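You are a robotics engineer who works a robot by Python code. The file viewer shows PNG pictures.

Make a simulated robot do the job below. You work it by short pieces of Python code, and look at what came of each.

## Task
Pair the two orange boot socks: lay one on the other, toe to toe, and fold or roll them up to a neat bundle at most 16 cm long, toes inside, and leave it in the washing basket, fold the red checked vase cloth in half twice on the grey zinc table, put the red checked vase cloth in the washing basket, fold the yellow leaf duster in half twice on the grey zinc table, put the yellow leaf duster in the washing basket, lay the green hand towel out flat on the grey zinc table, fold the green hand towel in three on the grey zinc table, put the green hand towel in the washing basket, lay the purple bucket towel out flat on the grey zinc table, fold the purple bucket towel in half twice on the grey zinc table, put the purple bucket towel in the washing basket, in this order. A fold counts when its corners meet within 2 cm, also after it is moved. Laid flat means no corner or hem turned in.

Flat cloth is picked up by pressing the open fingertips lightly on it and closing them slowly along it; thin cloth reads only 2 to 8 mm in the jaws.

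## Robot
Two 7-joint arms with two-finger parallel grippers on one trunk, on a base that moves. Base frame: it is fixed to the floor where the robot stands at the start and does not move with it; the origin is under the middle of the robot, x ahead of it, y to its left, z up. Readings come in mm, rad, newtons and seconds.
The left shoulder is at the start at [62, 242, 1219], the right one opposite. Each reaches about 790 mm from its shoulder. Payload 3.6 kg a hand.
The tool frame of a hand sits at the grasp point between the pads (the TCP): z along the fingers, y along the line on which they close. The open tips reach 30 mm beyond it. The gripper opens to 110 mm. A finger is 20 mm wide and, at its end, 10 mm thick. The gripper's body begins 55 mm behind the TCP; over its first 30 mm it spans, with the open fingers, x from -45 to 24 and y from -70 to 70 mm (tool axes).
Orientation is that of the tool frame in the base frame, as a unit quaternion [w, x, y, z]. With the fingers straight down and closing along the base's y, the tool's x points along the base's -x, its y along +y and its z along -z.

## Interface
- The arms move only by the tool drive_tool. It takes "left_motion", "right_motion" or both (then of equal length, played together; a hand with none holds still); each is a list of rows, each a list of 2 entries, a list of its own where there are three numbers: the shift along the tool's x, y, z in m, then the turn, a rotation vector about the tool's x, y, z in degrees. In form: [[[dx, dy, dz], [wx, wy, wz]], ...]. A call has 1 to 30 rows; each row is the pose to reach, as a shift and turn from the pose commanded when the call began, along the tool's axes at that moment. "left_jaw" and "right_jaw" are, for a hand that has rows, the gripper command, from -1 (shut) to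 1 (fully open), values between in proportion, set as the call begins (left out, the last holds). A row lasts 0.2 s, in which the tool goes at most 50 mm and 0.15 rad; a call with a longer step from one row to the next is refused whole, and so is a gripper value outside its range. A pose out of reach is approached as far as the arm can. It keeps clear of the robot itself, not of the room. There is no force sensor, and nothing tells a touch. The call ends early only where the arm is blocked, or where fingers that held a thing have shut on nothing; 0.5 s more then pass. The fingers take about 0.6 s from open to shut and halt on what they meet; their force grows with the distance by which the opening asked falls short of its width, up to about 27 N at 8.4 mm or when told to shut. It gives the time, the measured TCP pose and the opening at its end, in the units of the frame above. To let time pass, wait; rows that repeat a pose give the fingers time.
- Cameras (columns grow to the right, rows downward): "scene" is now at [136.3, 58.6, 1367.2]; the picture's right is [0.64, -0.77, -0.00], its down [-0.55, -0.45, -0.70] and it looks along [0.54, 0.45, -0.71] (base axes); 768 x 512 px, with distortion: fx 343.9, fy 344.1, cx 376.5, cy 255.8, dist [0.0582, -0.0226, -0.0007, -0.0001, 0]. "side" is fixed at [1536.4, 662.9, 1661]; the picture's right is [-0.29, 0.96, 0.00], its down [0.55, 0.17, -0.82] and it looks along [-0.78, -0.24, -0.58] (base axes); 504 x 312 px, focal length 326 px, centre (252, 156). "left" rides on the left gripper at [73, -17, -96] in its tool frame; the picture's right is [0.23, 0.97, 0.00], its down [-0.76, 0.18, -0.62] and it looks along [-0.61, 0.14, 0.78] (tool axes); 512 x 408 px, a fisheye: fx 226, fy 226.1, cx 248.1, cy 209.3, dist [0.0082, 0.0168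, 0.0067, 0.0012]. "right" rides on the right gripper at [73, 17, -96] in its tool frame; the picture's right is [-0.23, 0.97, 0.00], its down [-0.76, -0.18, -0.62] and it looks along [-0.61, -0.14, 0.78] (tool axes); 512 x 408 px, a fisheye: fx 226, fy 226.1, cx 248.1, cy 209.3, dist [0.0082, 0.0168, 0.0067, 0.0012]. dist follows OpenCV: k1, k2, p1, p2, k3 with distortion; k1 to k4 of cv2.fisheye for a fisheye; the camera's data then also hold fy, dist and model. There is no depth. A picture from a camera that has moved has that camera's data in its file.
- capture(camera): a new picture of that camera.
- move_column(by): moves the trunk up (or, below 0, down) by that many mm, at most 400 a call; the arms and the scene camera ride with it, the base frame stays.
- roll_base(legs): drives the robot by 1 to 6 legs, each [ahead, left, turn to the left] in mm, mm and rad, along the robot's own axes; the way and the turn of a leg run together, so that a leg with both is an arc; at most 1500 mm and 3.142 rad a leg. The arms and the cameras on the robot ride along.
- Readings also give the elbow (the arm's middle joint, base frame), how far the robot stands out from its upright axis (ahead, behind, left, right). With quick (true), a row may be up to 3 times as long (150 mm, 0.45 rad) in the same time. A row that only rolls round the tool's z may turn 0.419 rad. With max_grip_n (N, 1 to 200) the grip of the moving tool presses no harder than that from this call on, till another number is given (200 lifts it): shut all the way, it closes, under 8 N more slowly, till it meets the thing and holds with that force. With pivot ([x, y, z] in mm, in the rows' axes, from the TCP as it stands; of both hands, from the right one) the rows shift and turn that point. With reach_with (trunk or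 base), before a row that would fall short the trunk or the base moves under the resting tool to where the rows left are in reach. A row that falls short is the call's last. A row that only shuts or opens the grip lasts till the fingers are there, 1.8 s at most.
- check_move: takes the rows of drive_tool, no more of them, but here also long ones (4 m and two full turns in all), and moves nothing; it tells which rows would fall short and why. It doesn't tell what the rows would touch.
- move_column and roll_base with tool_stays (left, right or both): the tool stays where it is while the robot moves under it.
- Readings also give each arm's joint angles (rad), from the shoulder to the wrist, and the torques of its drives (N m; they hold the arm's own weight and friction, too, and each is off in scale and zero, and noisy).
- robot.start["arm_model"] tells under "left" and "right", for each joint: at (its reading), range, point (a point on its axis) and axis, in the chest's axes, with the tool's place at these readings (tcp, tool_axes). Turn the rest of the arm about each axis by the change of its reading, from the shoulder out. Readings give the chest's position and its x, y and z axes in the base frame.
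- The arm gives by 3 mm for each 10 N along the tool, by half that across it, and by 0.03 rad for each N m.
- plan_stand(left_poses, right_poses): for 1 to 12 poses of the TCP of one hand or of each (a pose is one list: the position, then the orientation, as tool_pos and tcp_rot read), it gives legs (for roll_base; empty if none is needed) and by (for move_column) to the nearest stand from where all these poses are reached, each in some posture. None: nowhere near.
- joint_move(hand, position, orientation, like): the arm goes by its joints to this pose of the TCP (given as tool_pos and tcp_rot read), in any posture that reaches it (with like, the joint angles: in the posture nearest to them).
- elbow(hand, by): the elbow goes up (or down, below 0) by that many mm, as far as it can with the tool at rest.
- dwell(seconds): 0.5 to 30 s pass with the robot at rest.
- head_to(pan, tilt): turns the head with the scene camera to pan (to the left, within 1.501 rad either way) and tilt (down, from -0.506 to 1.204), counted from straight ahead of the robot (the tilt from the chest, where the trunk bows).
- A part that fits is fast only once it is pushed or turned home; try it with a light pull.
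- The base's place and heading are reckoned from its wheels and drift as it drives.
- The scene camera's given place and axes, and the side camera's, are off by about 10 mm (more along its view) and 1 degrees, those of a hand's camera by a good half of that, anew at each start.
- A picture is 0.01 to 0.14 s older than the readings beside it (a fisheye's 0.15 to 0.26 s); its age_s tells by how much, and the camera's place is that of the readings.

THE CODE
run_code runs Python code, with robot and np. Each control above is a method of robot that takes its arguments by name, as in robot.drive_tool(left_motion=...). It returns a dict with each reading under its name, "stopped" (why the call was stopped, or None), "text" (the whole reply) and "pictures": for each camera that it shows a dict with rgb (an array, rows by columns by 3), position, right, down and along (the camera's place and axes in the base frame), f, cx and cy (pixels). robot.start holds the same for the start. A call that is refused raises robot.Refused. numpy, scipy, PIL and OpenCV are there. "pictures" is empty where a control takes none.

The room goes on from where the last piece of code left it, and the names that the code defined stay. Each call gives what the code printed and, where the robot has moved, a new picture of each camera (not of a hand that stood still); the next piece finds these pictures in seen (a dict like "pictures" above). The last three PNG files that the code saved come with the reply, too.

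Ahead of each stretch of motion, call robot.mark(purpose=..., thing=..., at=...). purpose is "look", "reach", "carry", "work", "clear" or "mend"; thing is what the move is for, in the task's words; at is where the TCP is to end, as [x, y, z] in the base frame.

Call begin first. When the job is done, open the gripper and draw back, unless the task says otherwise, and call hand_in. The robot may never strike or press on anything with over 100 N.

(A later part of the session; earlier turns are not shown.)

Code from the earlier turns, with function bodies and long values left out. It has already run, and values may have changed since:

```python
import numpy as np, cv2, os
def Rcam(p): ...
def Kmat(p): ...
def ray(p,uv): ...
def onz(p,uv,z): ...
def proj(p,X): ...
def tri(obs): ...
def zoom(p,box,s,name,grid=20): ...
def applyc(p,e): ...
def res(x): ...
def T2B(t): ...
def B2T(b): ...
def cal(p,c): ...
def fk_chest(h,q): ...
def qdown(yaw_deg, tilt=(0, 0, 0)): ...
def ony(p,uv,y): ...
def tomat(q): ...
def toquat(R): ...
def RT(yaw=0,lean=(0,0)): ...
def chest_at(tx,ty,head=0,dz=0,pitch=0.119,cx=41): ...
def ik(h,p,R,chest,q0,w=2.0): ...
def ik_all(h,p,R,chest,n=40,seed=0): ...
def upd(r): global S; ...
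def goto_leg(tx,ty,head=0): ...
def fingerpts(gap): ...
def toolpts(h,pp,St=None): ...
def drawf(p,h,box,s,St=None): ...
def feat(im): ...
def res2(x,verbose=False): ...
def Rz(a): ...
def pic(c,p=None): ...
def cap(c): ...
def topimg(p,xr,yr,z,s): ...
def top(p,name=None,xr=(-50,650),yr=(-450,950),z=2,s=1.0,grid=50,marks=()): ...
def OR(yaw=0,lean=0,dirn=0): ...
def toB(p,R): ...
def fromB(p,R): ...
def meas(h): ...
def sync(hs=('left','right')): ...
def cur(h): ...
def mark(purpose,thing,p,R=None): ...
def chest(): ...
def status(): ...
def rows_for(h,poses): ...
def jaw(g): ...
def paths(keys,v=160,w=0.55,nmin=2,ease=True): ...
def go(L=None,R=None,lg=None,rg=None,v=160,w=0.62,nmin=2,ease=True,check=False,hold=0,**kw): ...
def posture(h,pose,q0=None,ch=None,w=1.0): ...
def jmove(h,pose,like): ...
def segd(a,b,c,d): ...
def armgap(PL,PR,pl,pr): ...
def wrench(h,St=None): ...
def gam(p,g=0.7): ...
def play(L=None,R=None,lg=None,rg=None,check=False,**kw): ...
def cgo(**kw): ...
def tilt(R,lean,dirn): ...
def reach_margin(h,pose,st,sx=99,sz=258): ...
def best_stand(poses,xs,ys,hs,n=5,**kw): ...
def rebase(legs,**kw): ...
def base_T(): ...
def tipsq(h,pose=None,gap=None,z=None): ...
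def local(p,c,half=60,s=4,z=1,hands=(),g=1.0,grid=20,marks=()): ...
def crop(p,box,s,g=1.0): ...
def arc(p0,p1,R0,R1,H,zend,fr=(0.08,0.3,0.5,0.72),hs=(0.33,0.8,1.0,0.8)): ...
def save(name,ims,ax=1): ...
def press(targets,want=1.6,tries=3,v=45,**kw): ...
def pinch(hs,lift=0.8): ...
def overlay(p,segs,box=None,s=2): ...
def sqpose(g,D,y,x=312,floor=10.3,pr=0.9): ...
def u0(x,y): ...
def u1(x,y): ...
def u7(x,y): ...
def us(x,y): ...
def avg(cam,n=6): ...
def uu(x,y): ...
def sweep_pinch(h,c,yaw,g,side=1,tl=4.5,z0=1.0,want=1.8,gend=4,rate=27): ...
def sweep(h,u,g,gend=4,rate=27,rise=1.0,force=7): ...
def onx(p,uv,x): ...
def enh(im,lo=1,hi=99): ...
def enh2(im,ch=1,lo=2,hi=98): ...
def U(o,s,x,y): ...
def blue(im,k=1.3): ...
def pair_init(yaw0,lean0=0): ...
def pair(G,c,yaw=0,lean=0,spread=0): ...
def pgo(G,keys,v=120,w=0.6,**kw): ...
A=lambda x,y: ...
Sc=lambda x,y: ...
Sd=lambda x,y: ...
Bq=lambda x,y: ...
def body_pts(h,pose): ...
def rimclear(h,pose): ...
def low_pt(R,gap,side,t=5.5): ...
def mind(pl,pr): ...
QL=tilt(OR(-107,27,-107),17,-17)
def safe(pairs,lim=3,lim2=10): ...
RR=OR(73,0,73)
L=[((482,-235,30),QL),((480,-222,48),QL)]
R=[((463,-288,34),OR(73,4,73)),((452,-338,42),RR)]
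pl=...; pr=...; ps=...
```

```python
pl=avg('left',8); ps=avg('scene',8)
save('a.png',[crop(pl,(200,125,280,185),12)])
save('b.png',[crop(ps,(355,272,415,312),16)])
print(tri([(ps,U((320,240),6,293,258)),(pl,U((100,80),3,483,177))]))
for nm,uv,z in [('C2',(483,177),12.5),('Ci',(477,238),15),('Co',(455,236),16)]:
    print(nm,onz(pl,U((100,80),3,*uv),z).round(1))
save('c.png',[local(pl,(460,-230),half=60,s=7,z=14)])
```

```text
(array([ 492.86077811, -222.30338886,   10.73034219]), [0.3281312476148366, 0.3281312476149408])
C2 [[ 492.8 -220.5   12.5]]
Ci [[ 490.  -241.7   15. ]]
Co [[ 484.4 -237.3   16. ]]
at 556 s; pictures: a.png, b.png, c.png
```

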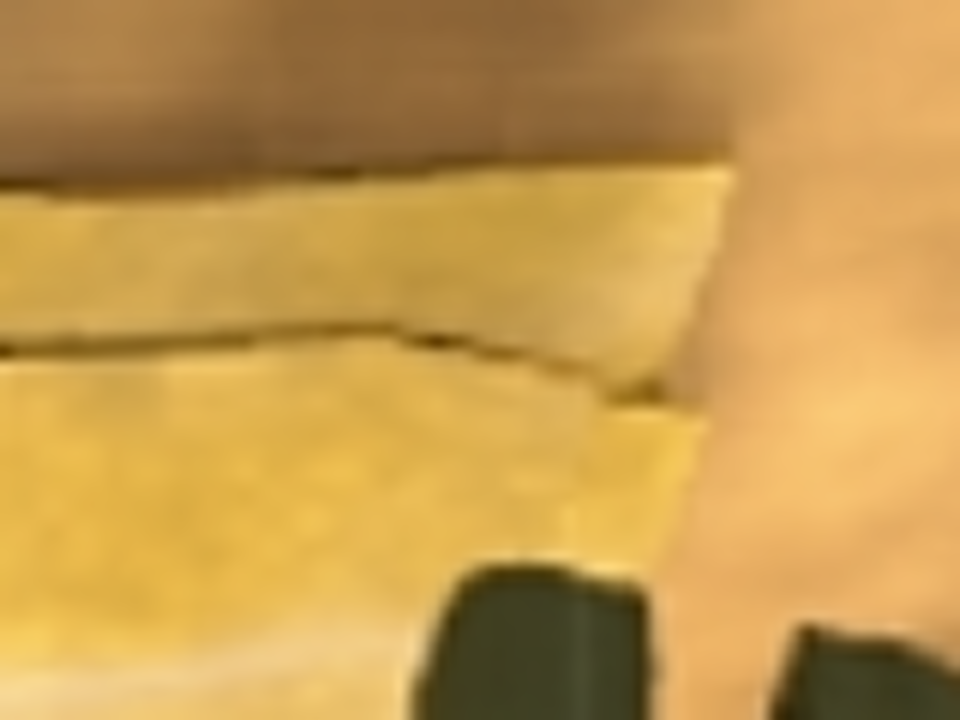

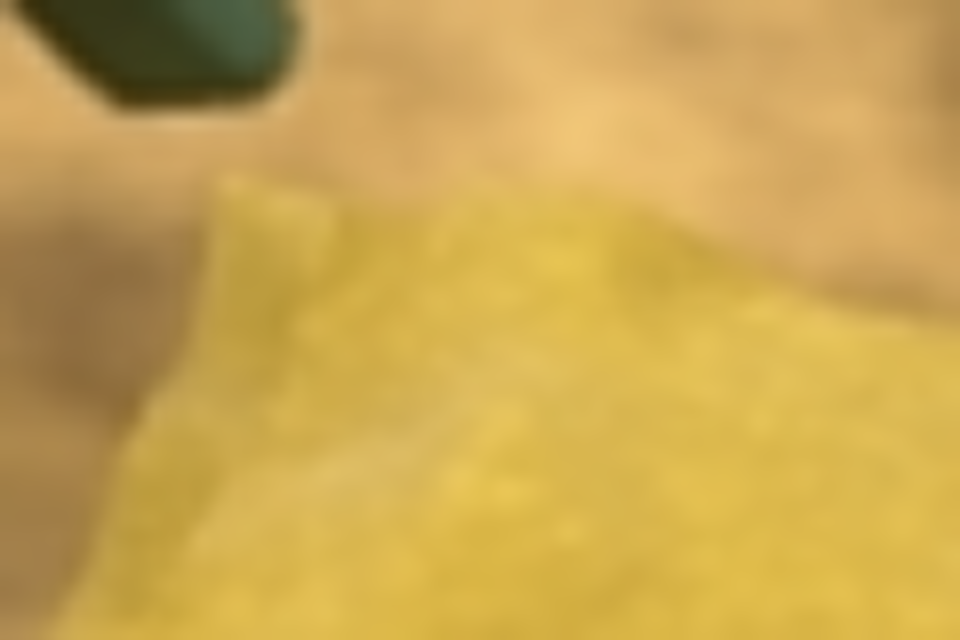

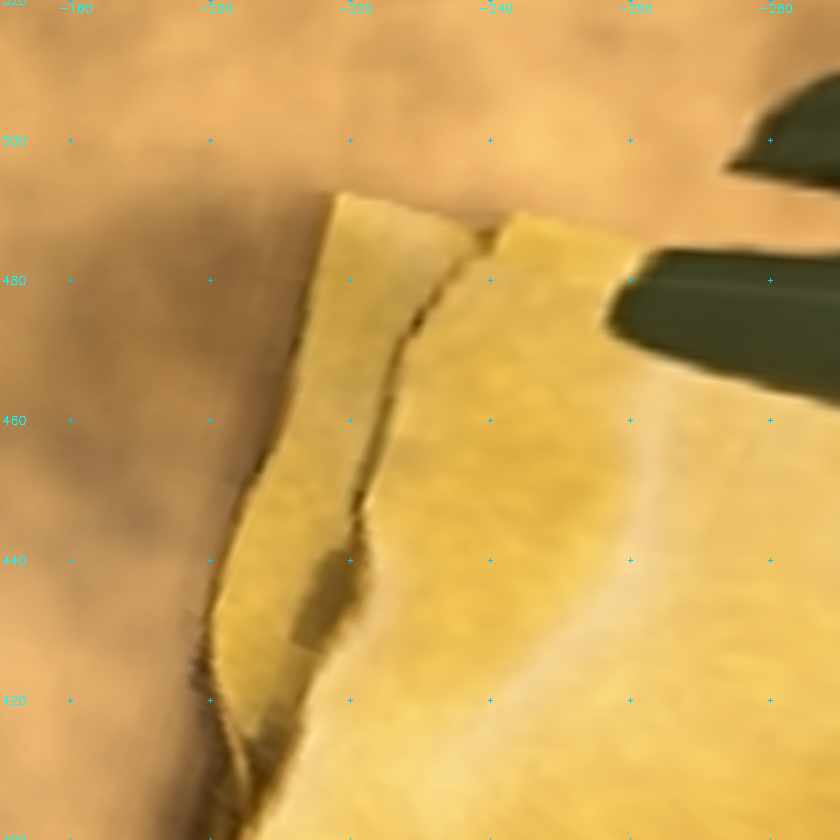

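```python
pr=avg('right',4)
save('a.png',[local(ps,(440,-340),half=60,s=7,z=10.3,g=0.7),local(pr,(440,-340),half=60,s=7,z=14,g=0.7)])
save('b.png',[local(ps,(440,-370),half=80,s=5,z=92,g=0.8),local(pr,(440,-370),half=80,s=5,z=92,g=0.8)])
```

```text
at 556 s; pictures: a.png, b.png
```

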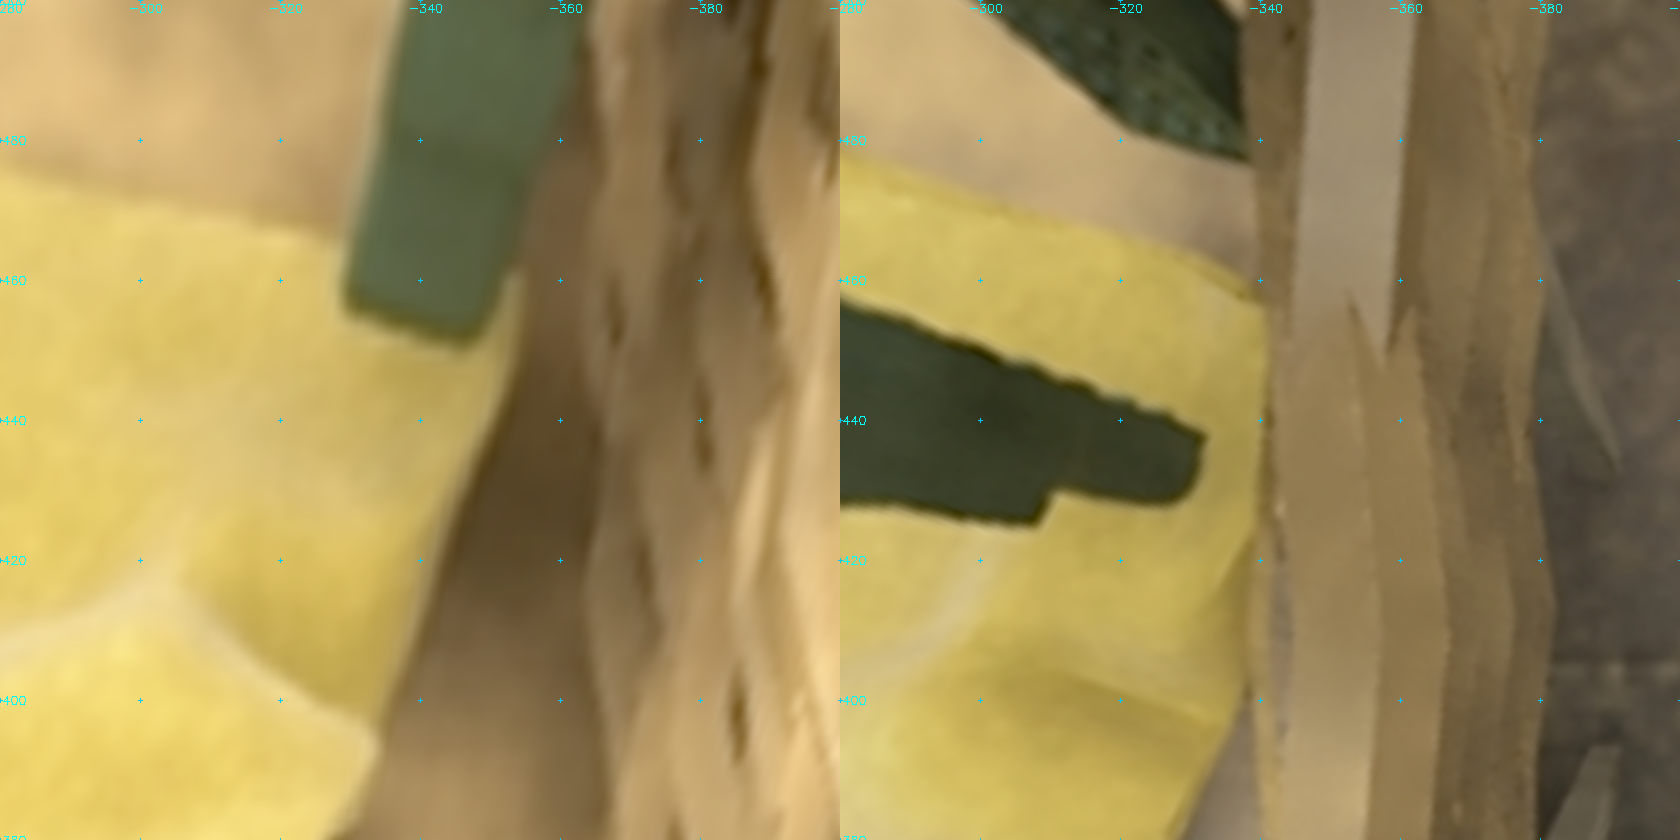

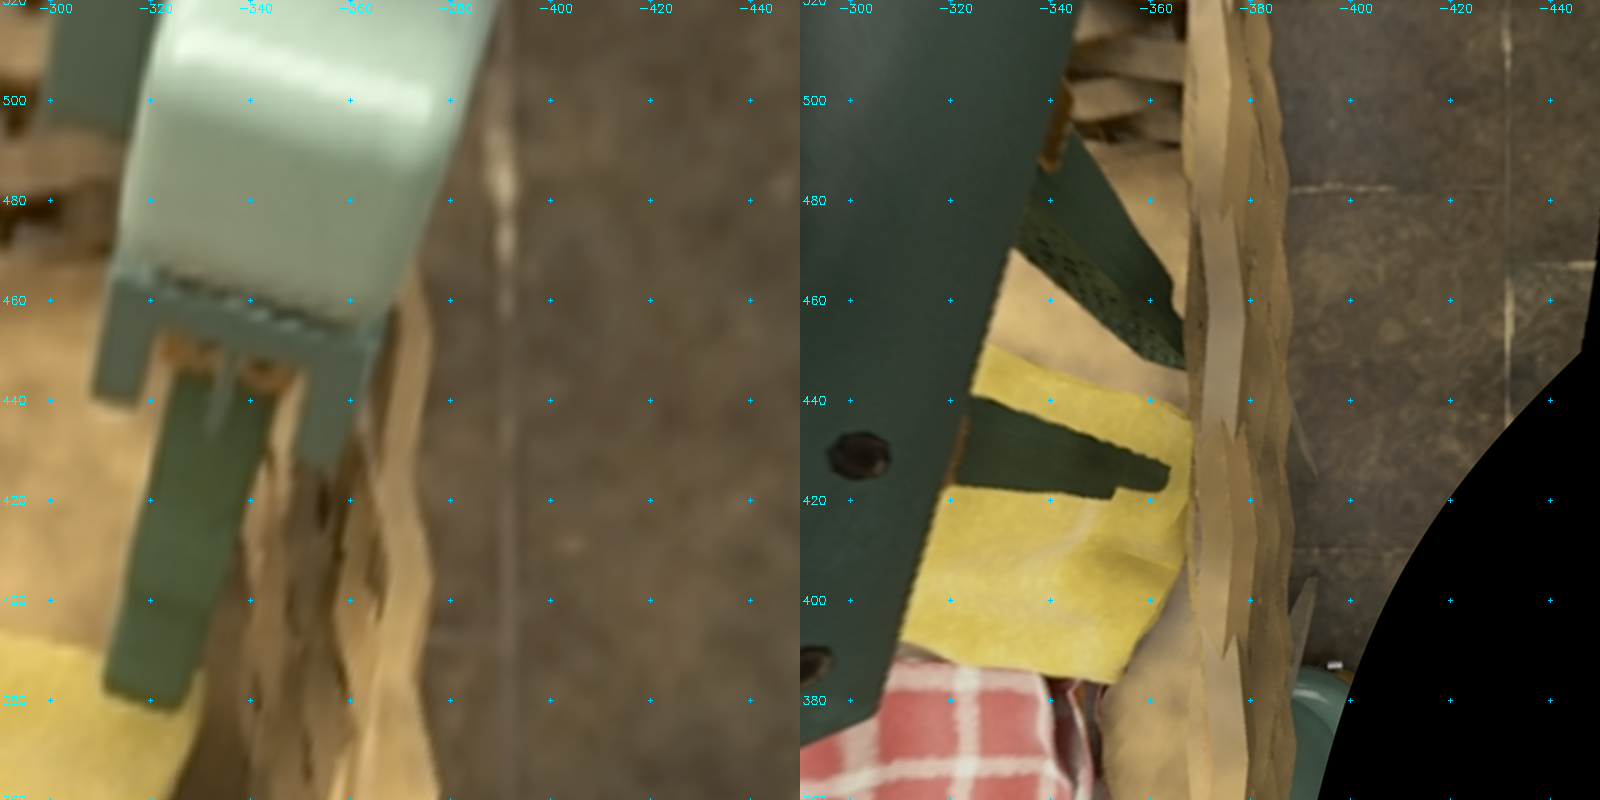

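```python
RR=OR(90,3,-90)
print(safe([(cur('left'),((459,-345,11),RR))]))
mark('mend','yellow leaf duster',(459,-345,12),RR)
cgo(R=[((459,-344.5,27),RR)],rg=44,v=60)
press({'right':([459,-345],11.5,RR)},want=2.0,tries=2,v=35)
status()
ps=avg('scene',4); pl=avg('left',4)
save('c.png',[crop(ps,(320,240,480,380),6)])
```

```text
[(None, 91), (None, 87)] [(4, 94), (None, 124)] 63
True
z {'right': 11.5} give {'right': 2.4}
left tip [ 479.8 -222.1   48. ] err [-0.2 -0.1  0. ] rot [ 0.1  0.  -0. ] gap 6.2 q [ 1.41  0.37 -1.06  1.45  1.88 -1.64 -0.53] tau [14.4  0.   4.7  3.9  0.1  0.6  0. ] el [263.  94. 163.]
right tip [ 458.5 -344.3   13.9] err [-0.5  0.7  2.4] rot [-0.2  0.1 -0.2] gap 44.2 q [ 1.85  0.37 -1.75  1.41  2.18 -1.78  0.03] tau [13.1 -0.7  5.8 -1.5 -0.3  0.  -0. ] el [ 289. -563.  274.]
at 559 s; pictures: scene, right, side, c.png
```

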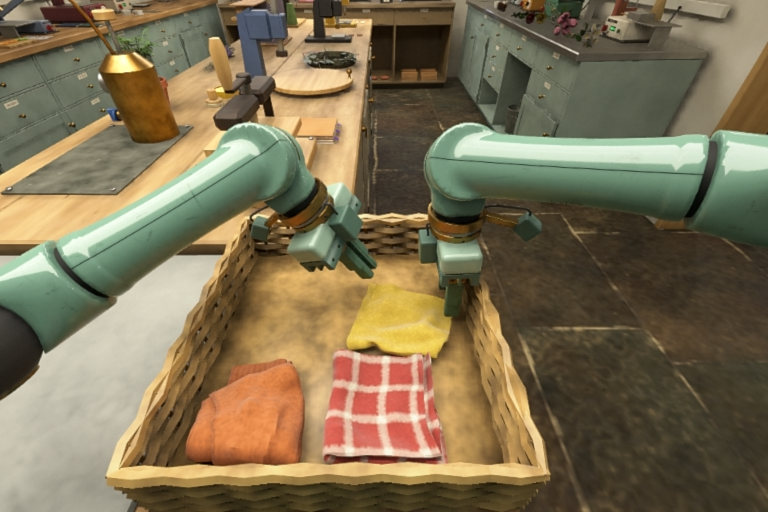

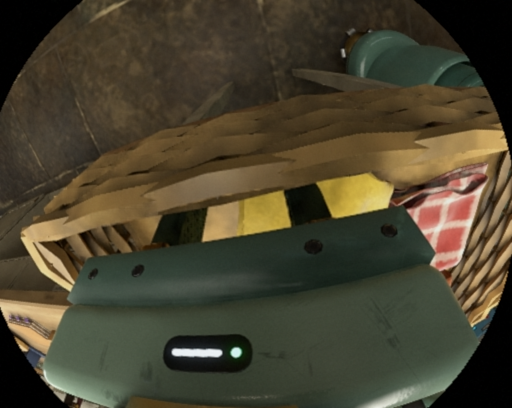

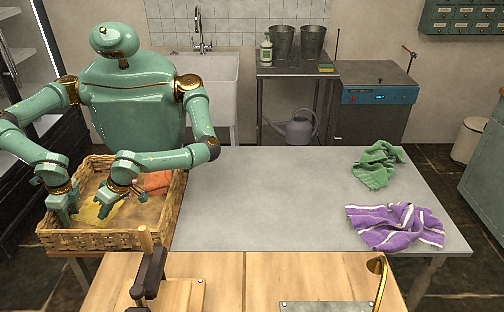

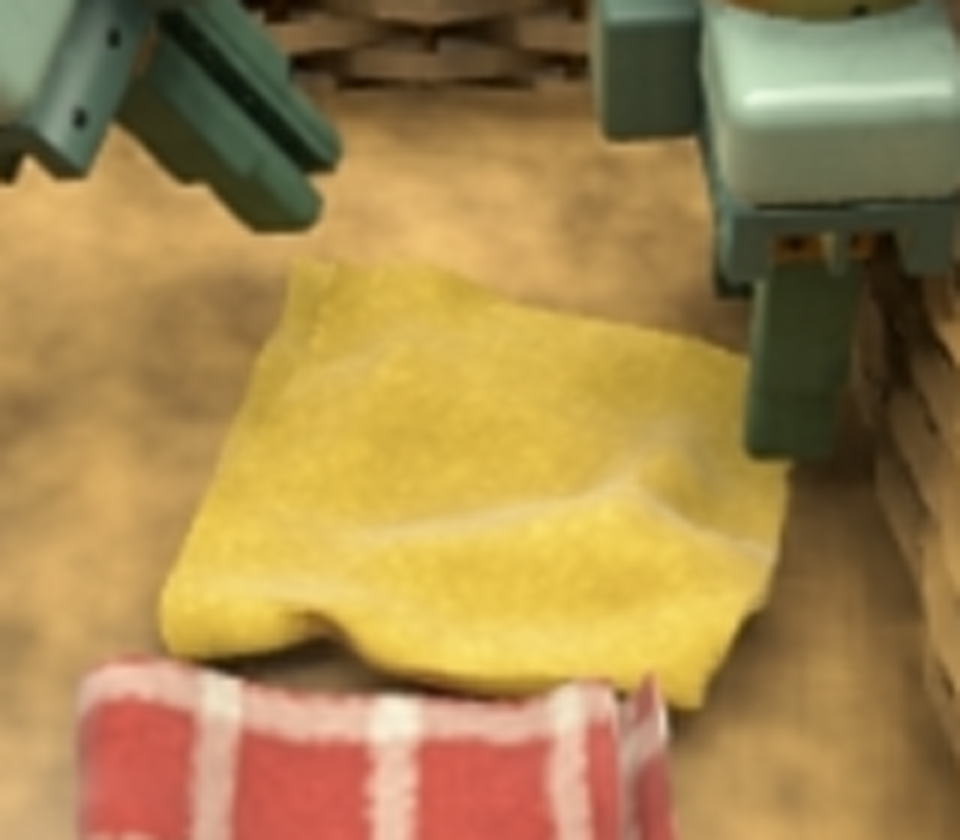

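```python
pinch(['right'])
status()
ps=avg('scene',4); pl=avg('left',4)
save('c.png',[crop(ps,(320,240,480,380),6)])
save('a.png',[local(pl,(440,-260),half=100,s=4,z=14)])
```

```text
gaps {'right': 3.1} {'right': 2.9}
left tip [ 480.2 -222.2   47.6] err [ 0.2 -0.2 -0.4] rot [ 0.   0.1 -0.1] gap 6.2 q [ 1.41  0.37 -1.06  1.45  1.88 -1.64 -0.53] tau [15.4  0.5  4.8  4.5  0.1  0.5  0.1] el [263.  94. 163.]
right tip [ 459.  -344.2   14. ] err [0.  0.8 1.7] rot [ 0.1 -0.2 -0.2] gap 2.9 q [ 1.84  0.38 -1.75  1.42  2.17 -1.77  0.03] tau [14.4 -1.1  6.  -0.9 -0.1 -0.   0. ] el [ 289. -565.  273.]
at 563 s; pictures: scene, right, side, c.png, a.png
```

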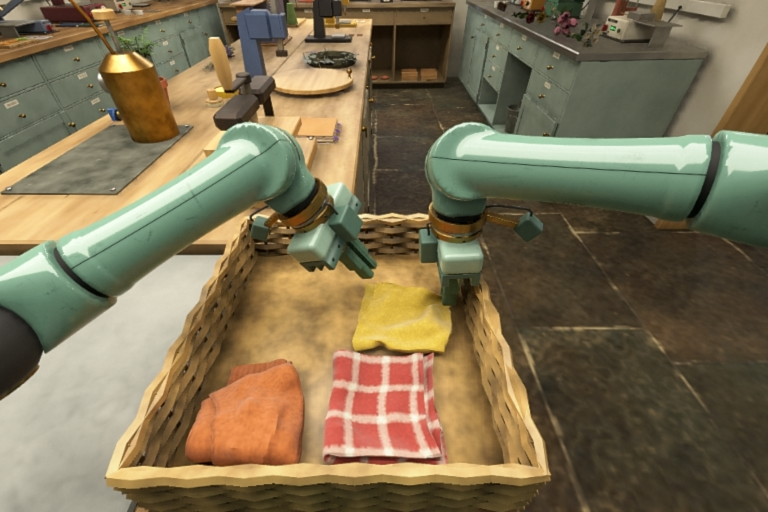

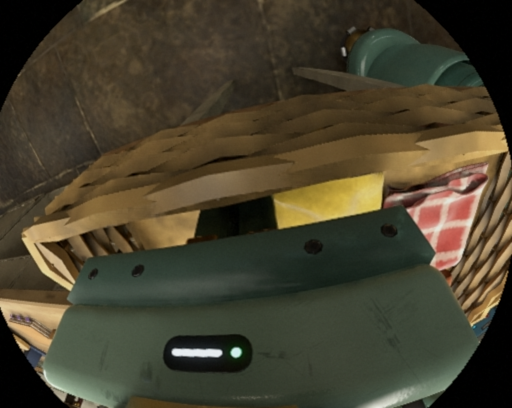

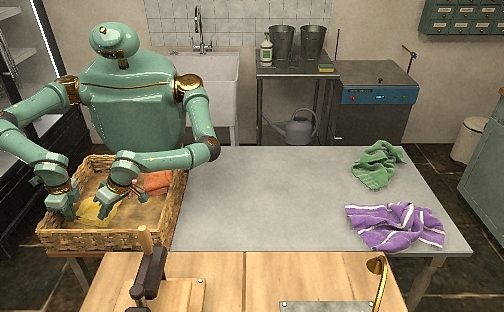

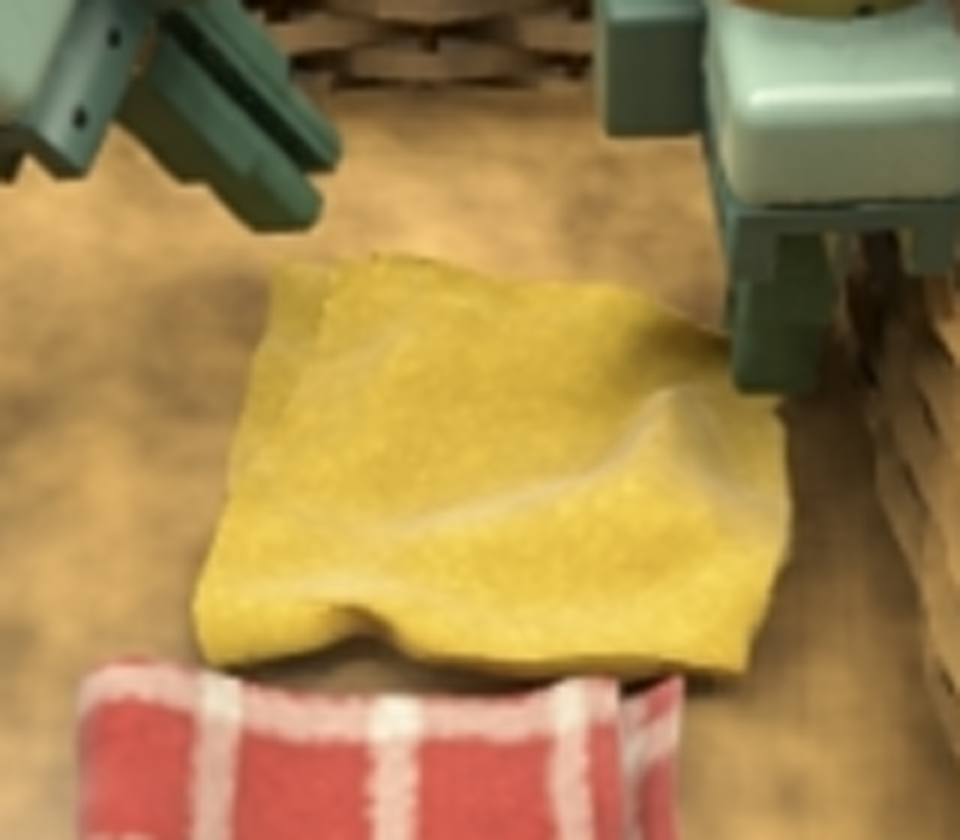

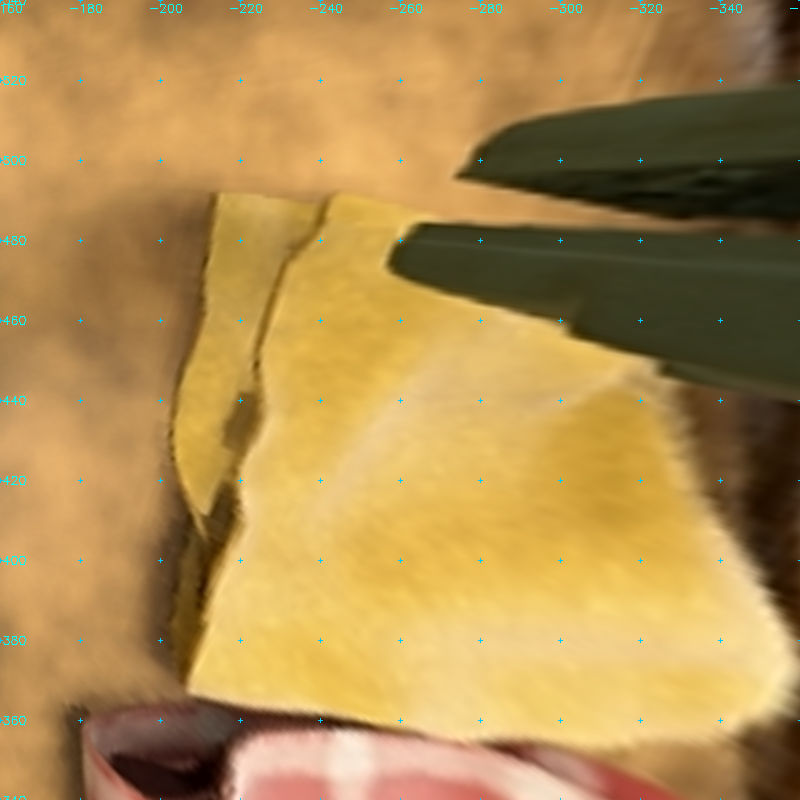

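```python
QP=OR(-100,35,-100)
print(safe([(((450.6,-221,17),QP),cur('right')),(((450.6,-221,17),QP),((465,-325,40),RR))]))
mark('mend','yellow leaf duster',(450.6,-221,17),QP)
cgo(L=[((452,-219,32),QP)],lg=40,v=70,max_grip_n=22)
pl=avg('left',4)
save('a.png',[local(pl,(440,-240),half=70,s=6,z=13,hands=('left',))])
status()
```

```text
[(None, 73), (None, 50)] [(5, 95), (None, 125)] 75
[(None, 73), (None, 50)] [(None, 123), (60, 153)] 56
True
left tip [ 452.5 -218.8   31.9] err [ 0.5  0.2 -0.1] rot [-0.3 -0.2 -0.2] gap 40.3 q [ 1.39  0.37 -1.08  1.35  2.13 -1.7  -0.39] tau [14.7  0.6  4.3  3.9  0.3  0.6 -0. ] el [261.  95. 158.]
right tip [ 458.9 -344.1   14.1] err [-0.1  0.9  1.8] rot [ 0.1 -0.2 -0.2] gap 2.9 q [ 1.84  0.38 -1.75  1.42  2.17 -1.77  0.03] tau [14.2 -0.2  5.8 -0.7 -0.1  0.   0. ] el [ 289. -565.  273.]
at 564 s; pictures: scene, left, side, a.png
```

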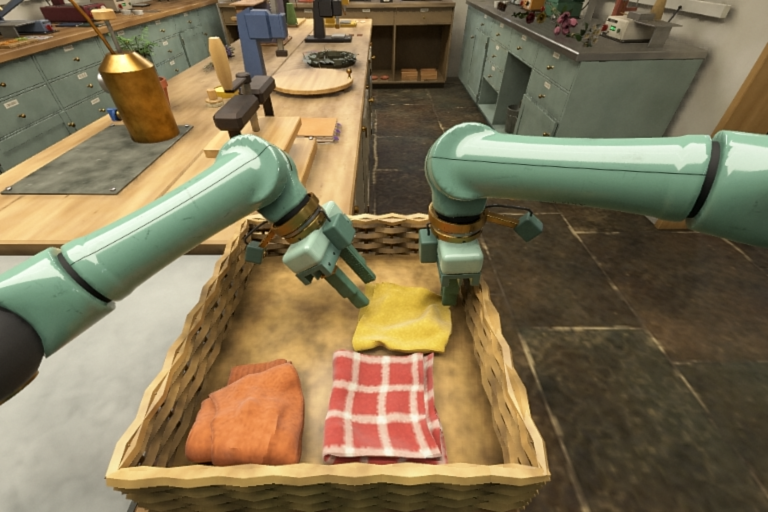

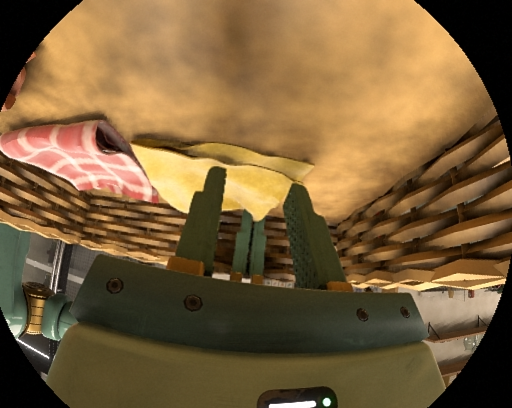

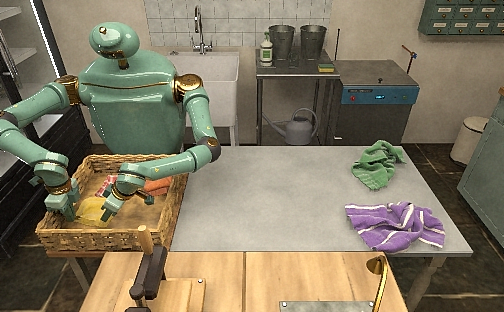

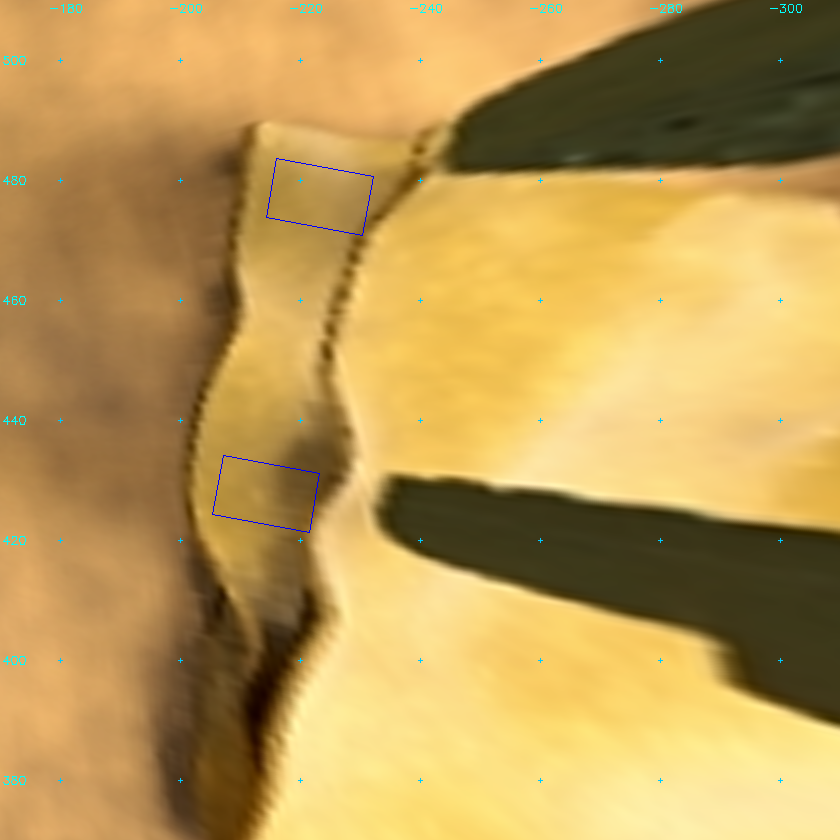

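```python
press({'left':([452,-219],16.5,QP)},want=1.8,tries=3,v=35)
mark('mend','yellow leaf duster',(461,-330,38),RR)
cgo(R=[((458,-343,28),RR),((460,-334,38),RR)],v=40)
status()
ps=avg('scene',4); pl=avg('left',4)
save('c.png',[crop(ps,(320,240,480,380),6)])
save('a.png',[local(pl,(440,-240),half=70,s=6,z=14)])
save('b.png',[crop(pl,(100,110,360,270),4)])
```

```text
z {'left': 16.5} give {'left': -0.3}
z {'left': 14.2} give {'left': 1.7}
left tip [ 451.5 -219.2   15.9] err [-0.5 -0.2  1.7] rot [ 0.1 -0.2 -0.2] gap 40.3 q [ 1.37  0.37 -1.08  1.34  2.1  -1.68 -0.42] tau [13.9  0.8  3.4  4.   0.1  0.2  0.1] el [258.  93. 150.]
right tip [ 459.6 -333.5   37.9] err [-0.4  0.5 -0.1] rot [-0.1 -0.1 -0.2] gap 2.9 q [ 1.89  0.35 -1.74  1.39  2.24 -1.82  0.05] tau [16.  -0.2  7.3 -1.3 -0.3  0.1  0. ] el [ 291. -556.  287.]
at 567 s; pictures: scene, right, left, side, c.png, a.png, b.png
```

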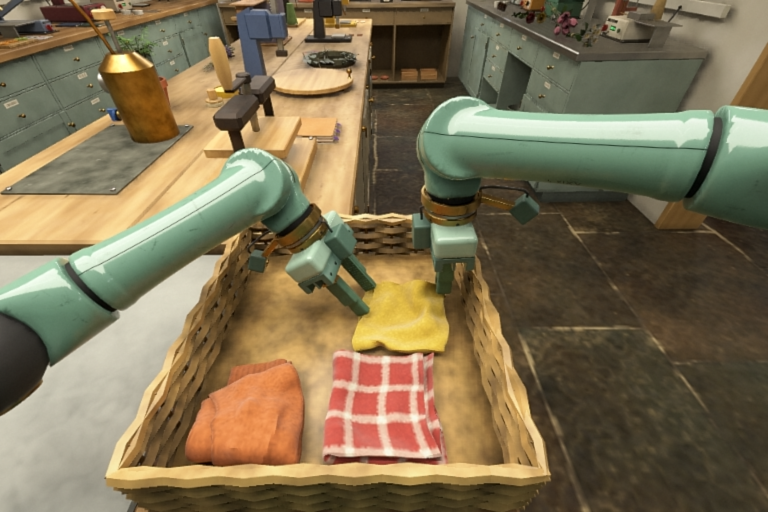

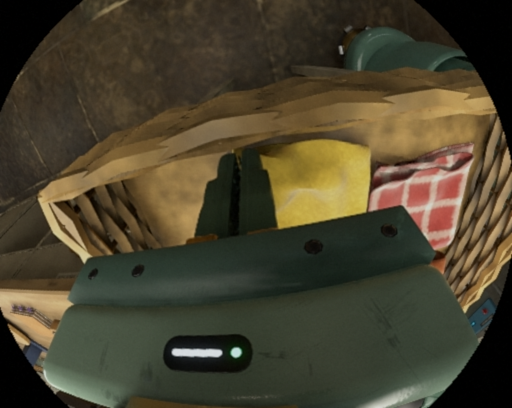

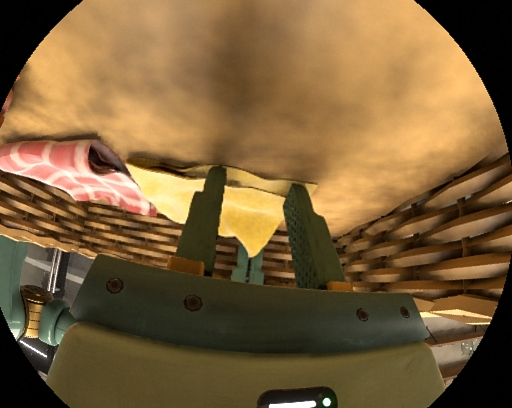

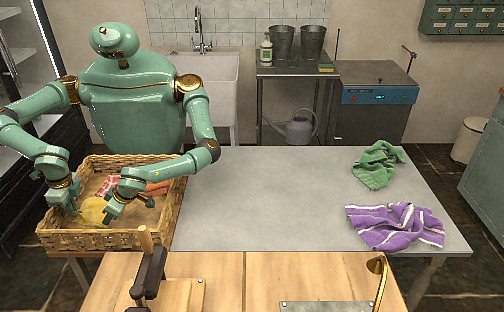

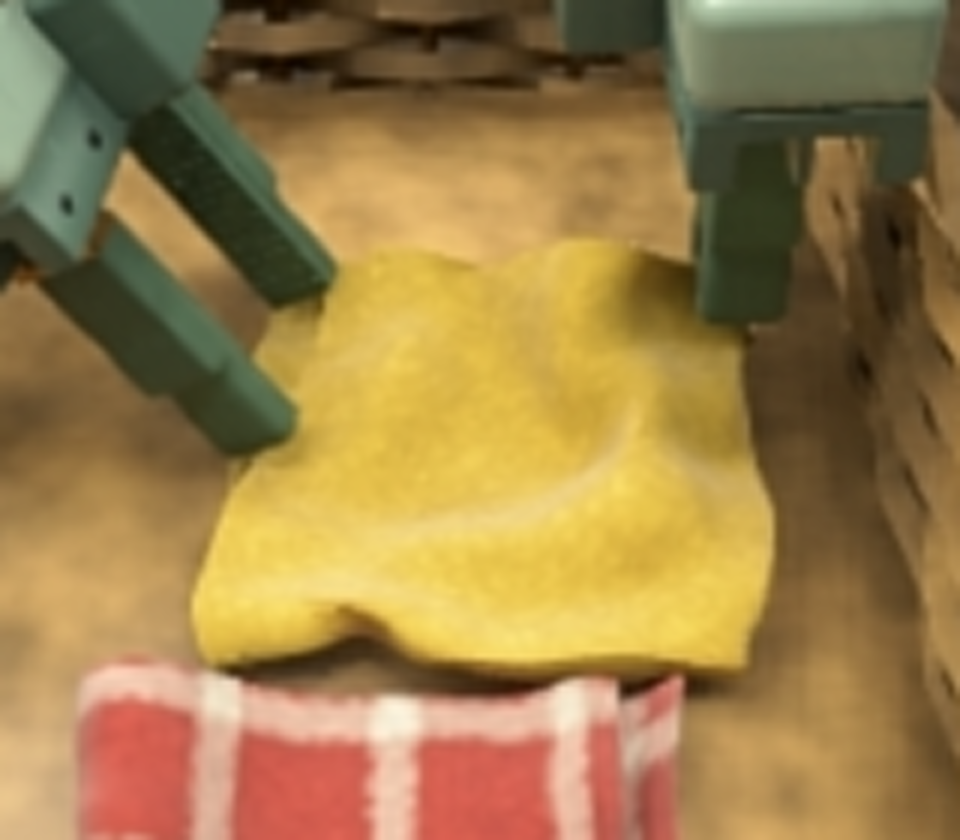

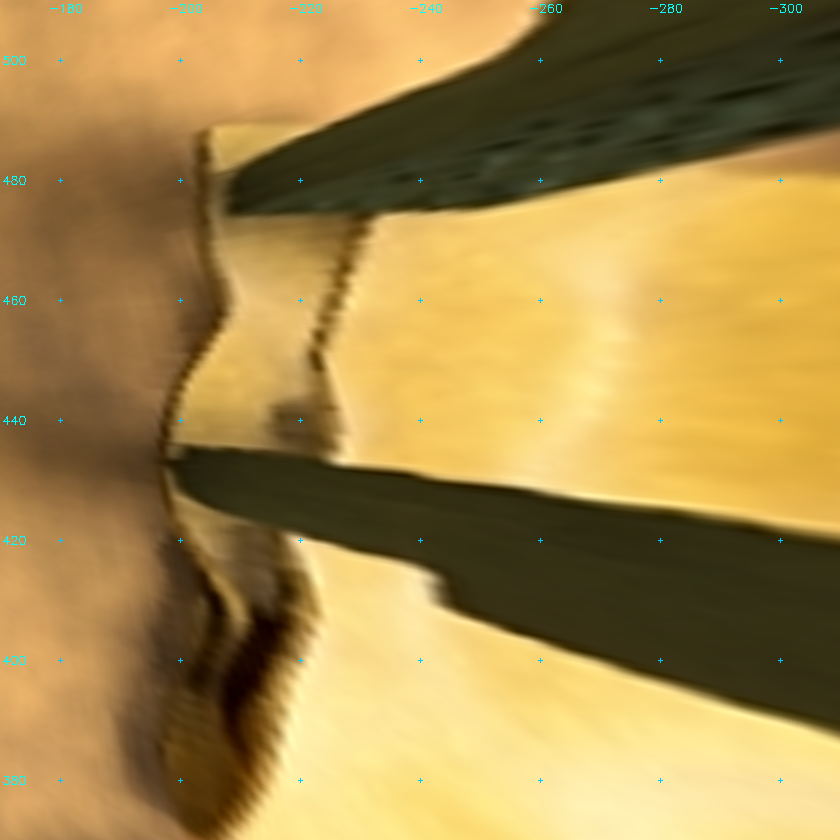

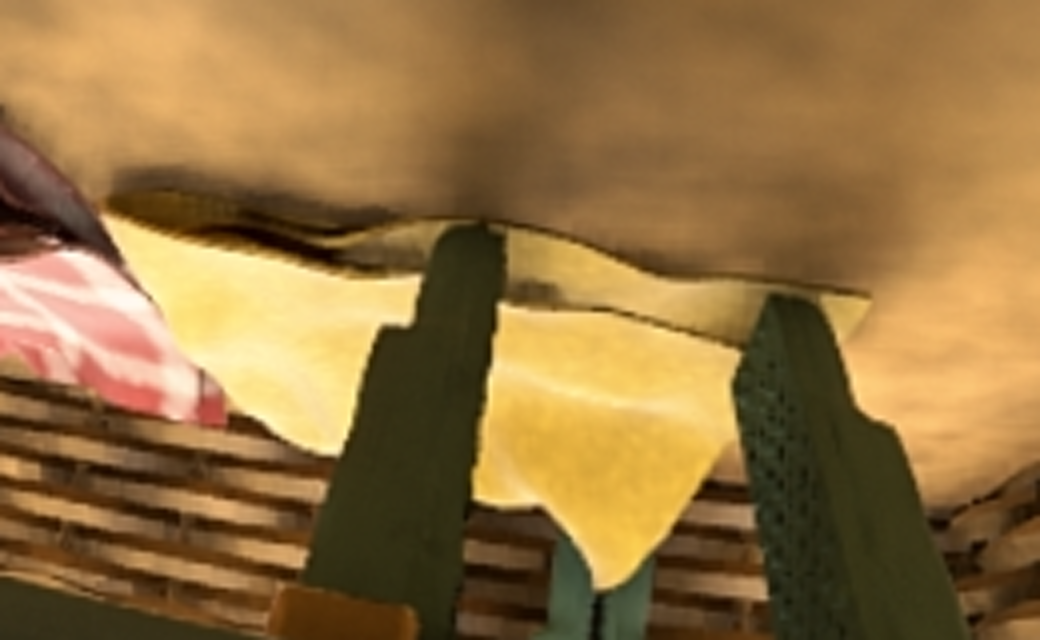

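```python
pL,RL=cur('left')
QP2=OR(-108,35,-108)
tL=pL+[2,-13,0]
print(safe([((tL,QP2),((457,-330,50),RR))]))
mark('mend','yellow leaf duster',tL,QP2)
cgo(L=[(pL,RL),(pL+[1,-6.5,0],OR(-104,35,-104)),(tL,QP2)],R=[((458,-331,48),RR),((457,-330,50),RR),((457,-330,50),RR)],v=20)
status()
ps=avg('scene',4); pl=avg('left',4); pr=avg('right',4)
save('c.png',[crop(ps,(320,240,480,380),6)])
save('a.png',[local(pl,(440,-240),half=70,s=6,z=12)])
save('b.png',[crop(pl,(100,110,360,270),4)])
```

```text
[(None, 70), (None, 47)] [(None, 133), (70, 163)] 46
True
left tip [ 454.  -231.4   15.8] err [-0.   0.6  1.6] rot [0.2 0.3 0.1] gap 40.3 q [ 1.4   0.28 -1.09  1.19  2.19 -1.78 -0.54] tau [14.3 -0.5  3.2  3.8  0.1  0.2  0.1] el [268.  66. 158.]
right tip [ 456.6 -329.6   50.1] err [-0.4  0.4  0.1] rot [-0.   0.  -0.2] gap 2.9 q [ 1.92  0.34 -1.74  1.4   2.27 -1.83  0.07] tau [16.2  0.5  7.4 -1.2 -0.2  0.  -0. ] el [ 290. -554.  295.]
at 569 s; pictures: scene, right, left, side, c.png, a.png, b.png
```

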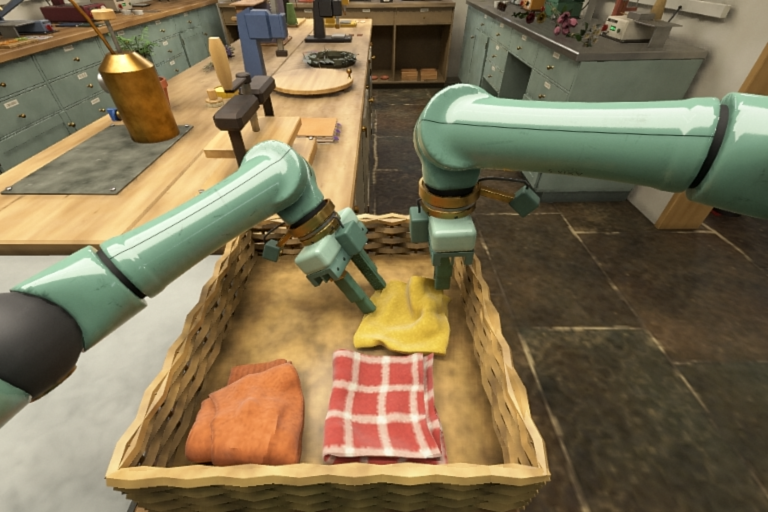

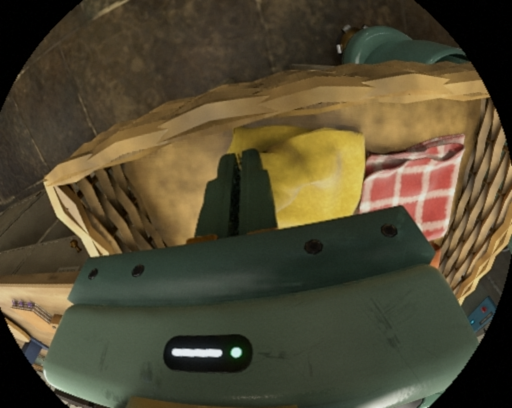

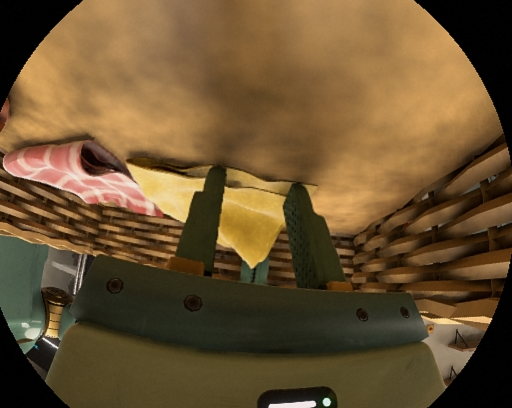

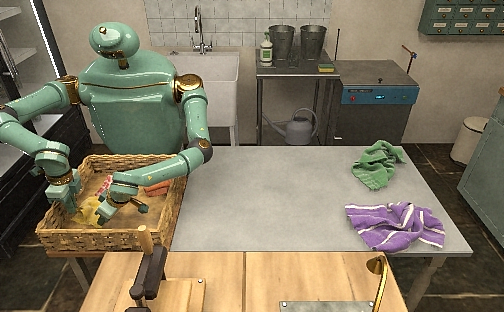

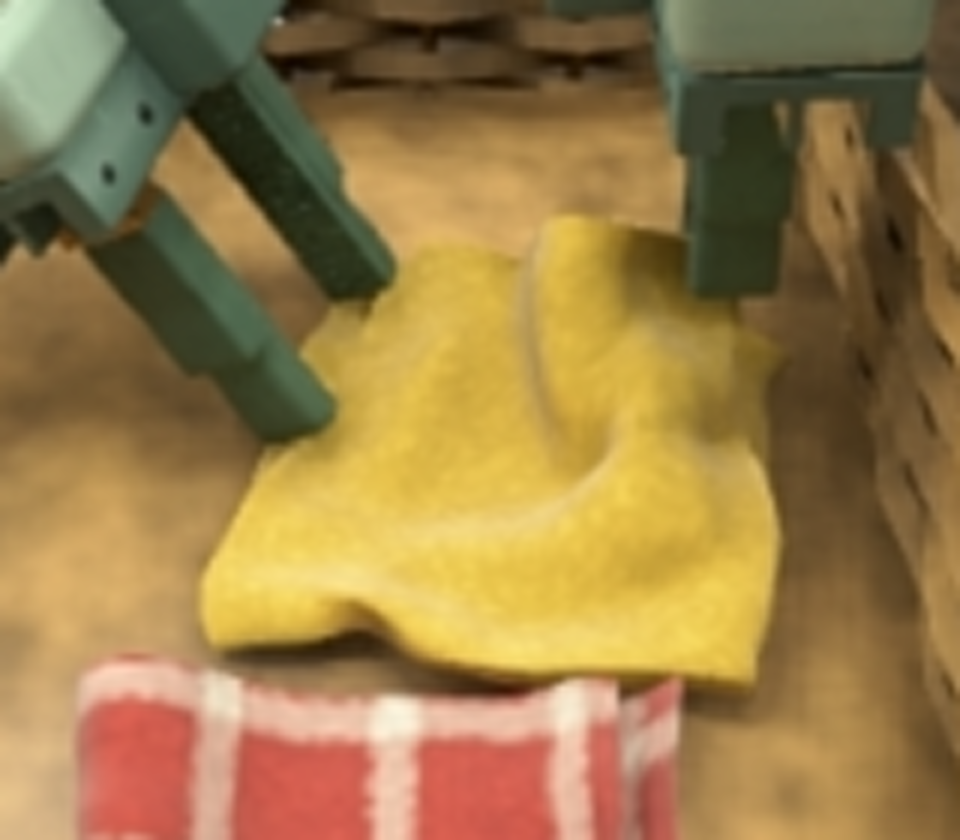

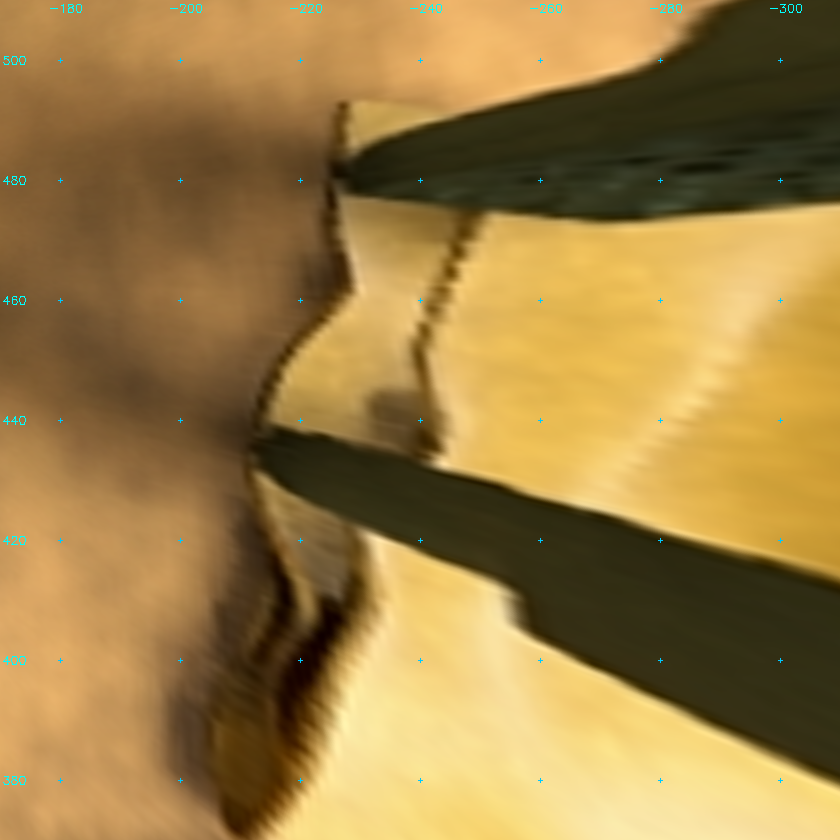

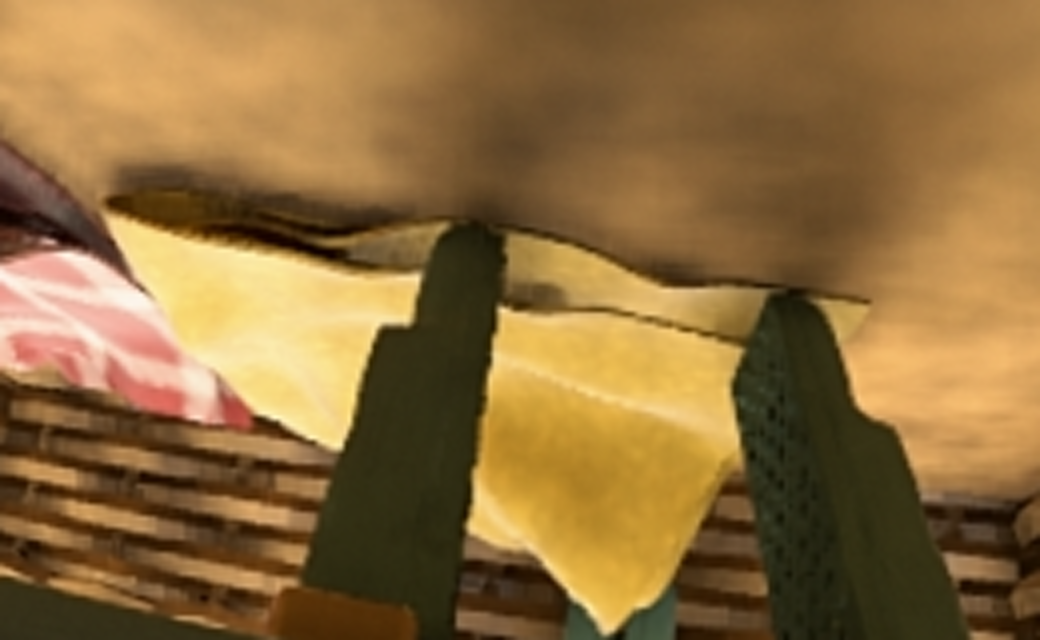

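```python
mark('mend','yellow leaf duster',(455,-329,20),RR)
cgo(R=[((455,-329,20),RR)],v=45)
pr0=avg('right',2); ps0=avg('scene',3)
play(R=[cur('right')]*2,rg=24,max_grip_n=200)
QV=OR(-105,30,-105)
pL=cur('left')[0]
print(safe([((pL+[0,3,22],QP2),((455,-329,55),RR)),(((470,-190,62),QV),((458,-315,80),RR))]))
cgo(L=[(pL+[0,2,18],QP2),((470,-190,62),QV)],R=[((455,-329,52),RR),((458,-315,80),RR)],v=70)
status()
ps=avg('scene',4); pl=avg('left',4); pr=avg('right',4)
save('c.png',[crop(ps0,(320,240,480,380),5),crop(ps,(320,240,480,380),5)])
save('a.png',[local(pl,(440,-270),half=100,s=4,z=13),local(pr,(440,-270),half=100,s=4,z=13)])
save('b.png',[crop(pl,(100,90,360,250),4)])
```

```text
[(None, 92), (None, 69)] [(None, 138), (75, 168)] 43
[(31, 124), (33, 107)] [(None, 163), (100, 193)] 64
True
left tip [ 469.9 -190.1   61.8] err [-0.1 -0.1 -0.2] rot [-0.1  0.1 -0.2] gap 40.3 q [ 1.52  0.35 -1.11  1.22  2.26 -1.89 -0.43] tau [16.   0.2  4.1  3.2  0.4  0.4  0.1] el [273.  88. 193.]
right tip [ 457.5 -314.1   80. ] err [-0.5  0.9 -0. ] rot [-0.4  0.  -0.2] gap 23.9 q [ 1.97  0.29 -1.73  1.35  2.35 -1.9   0.1 ] tau [16.6 -0.2  7.2 -1.6 -0.2 -0.  -0.1] el [ 291. -538.  313.]
at 573 s; pictures: scene, right, left, side, c.png, a.png, b.png
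```

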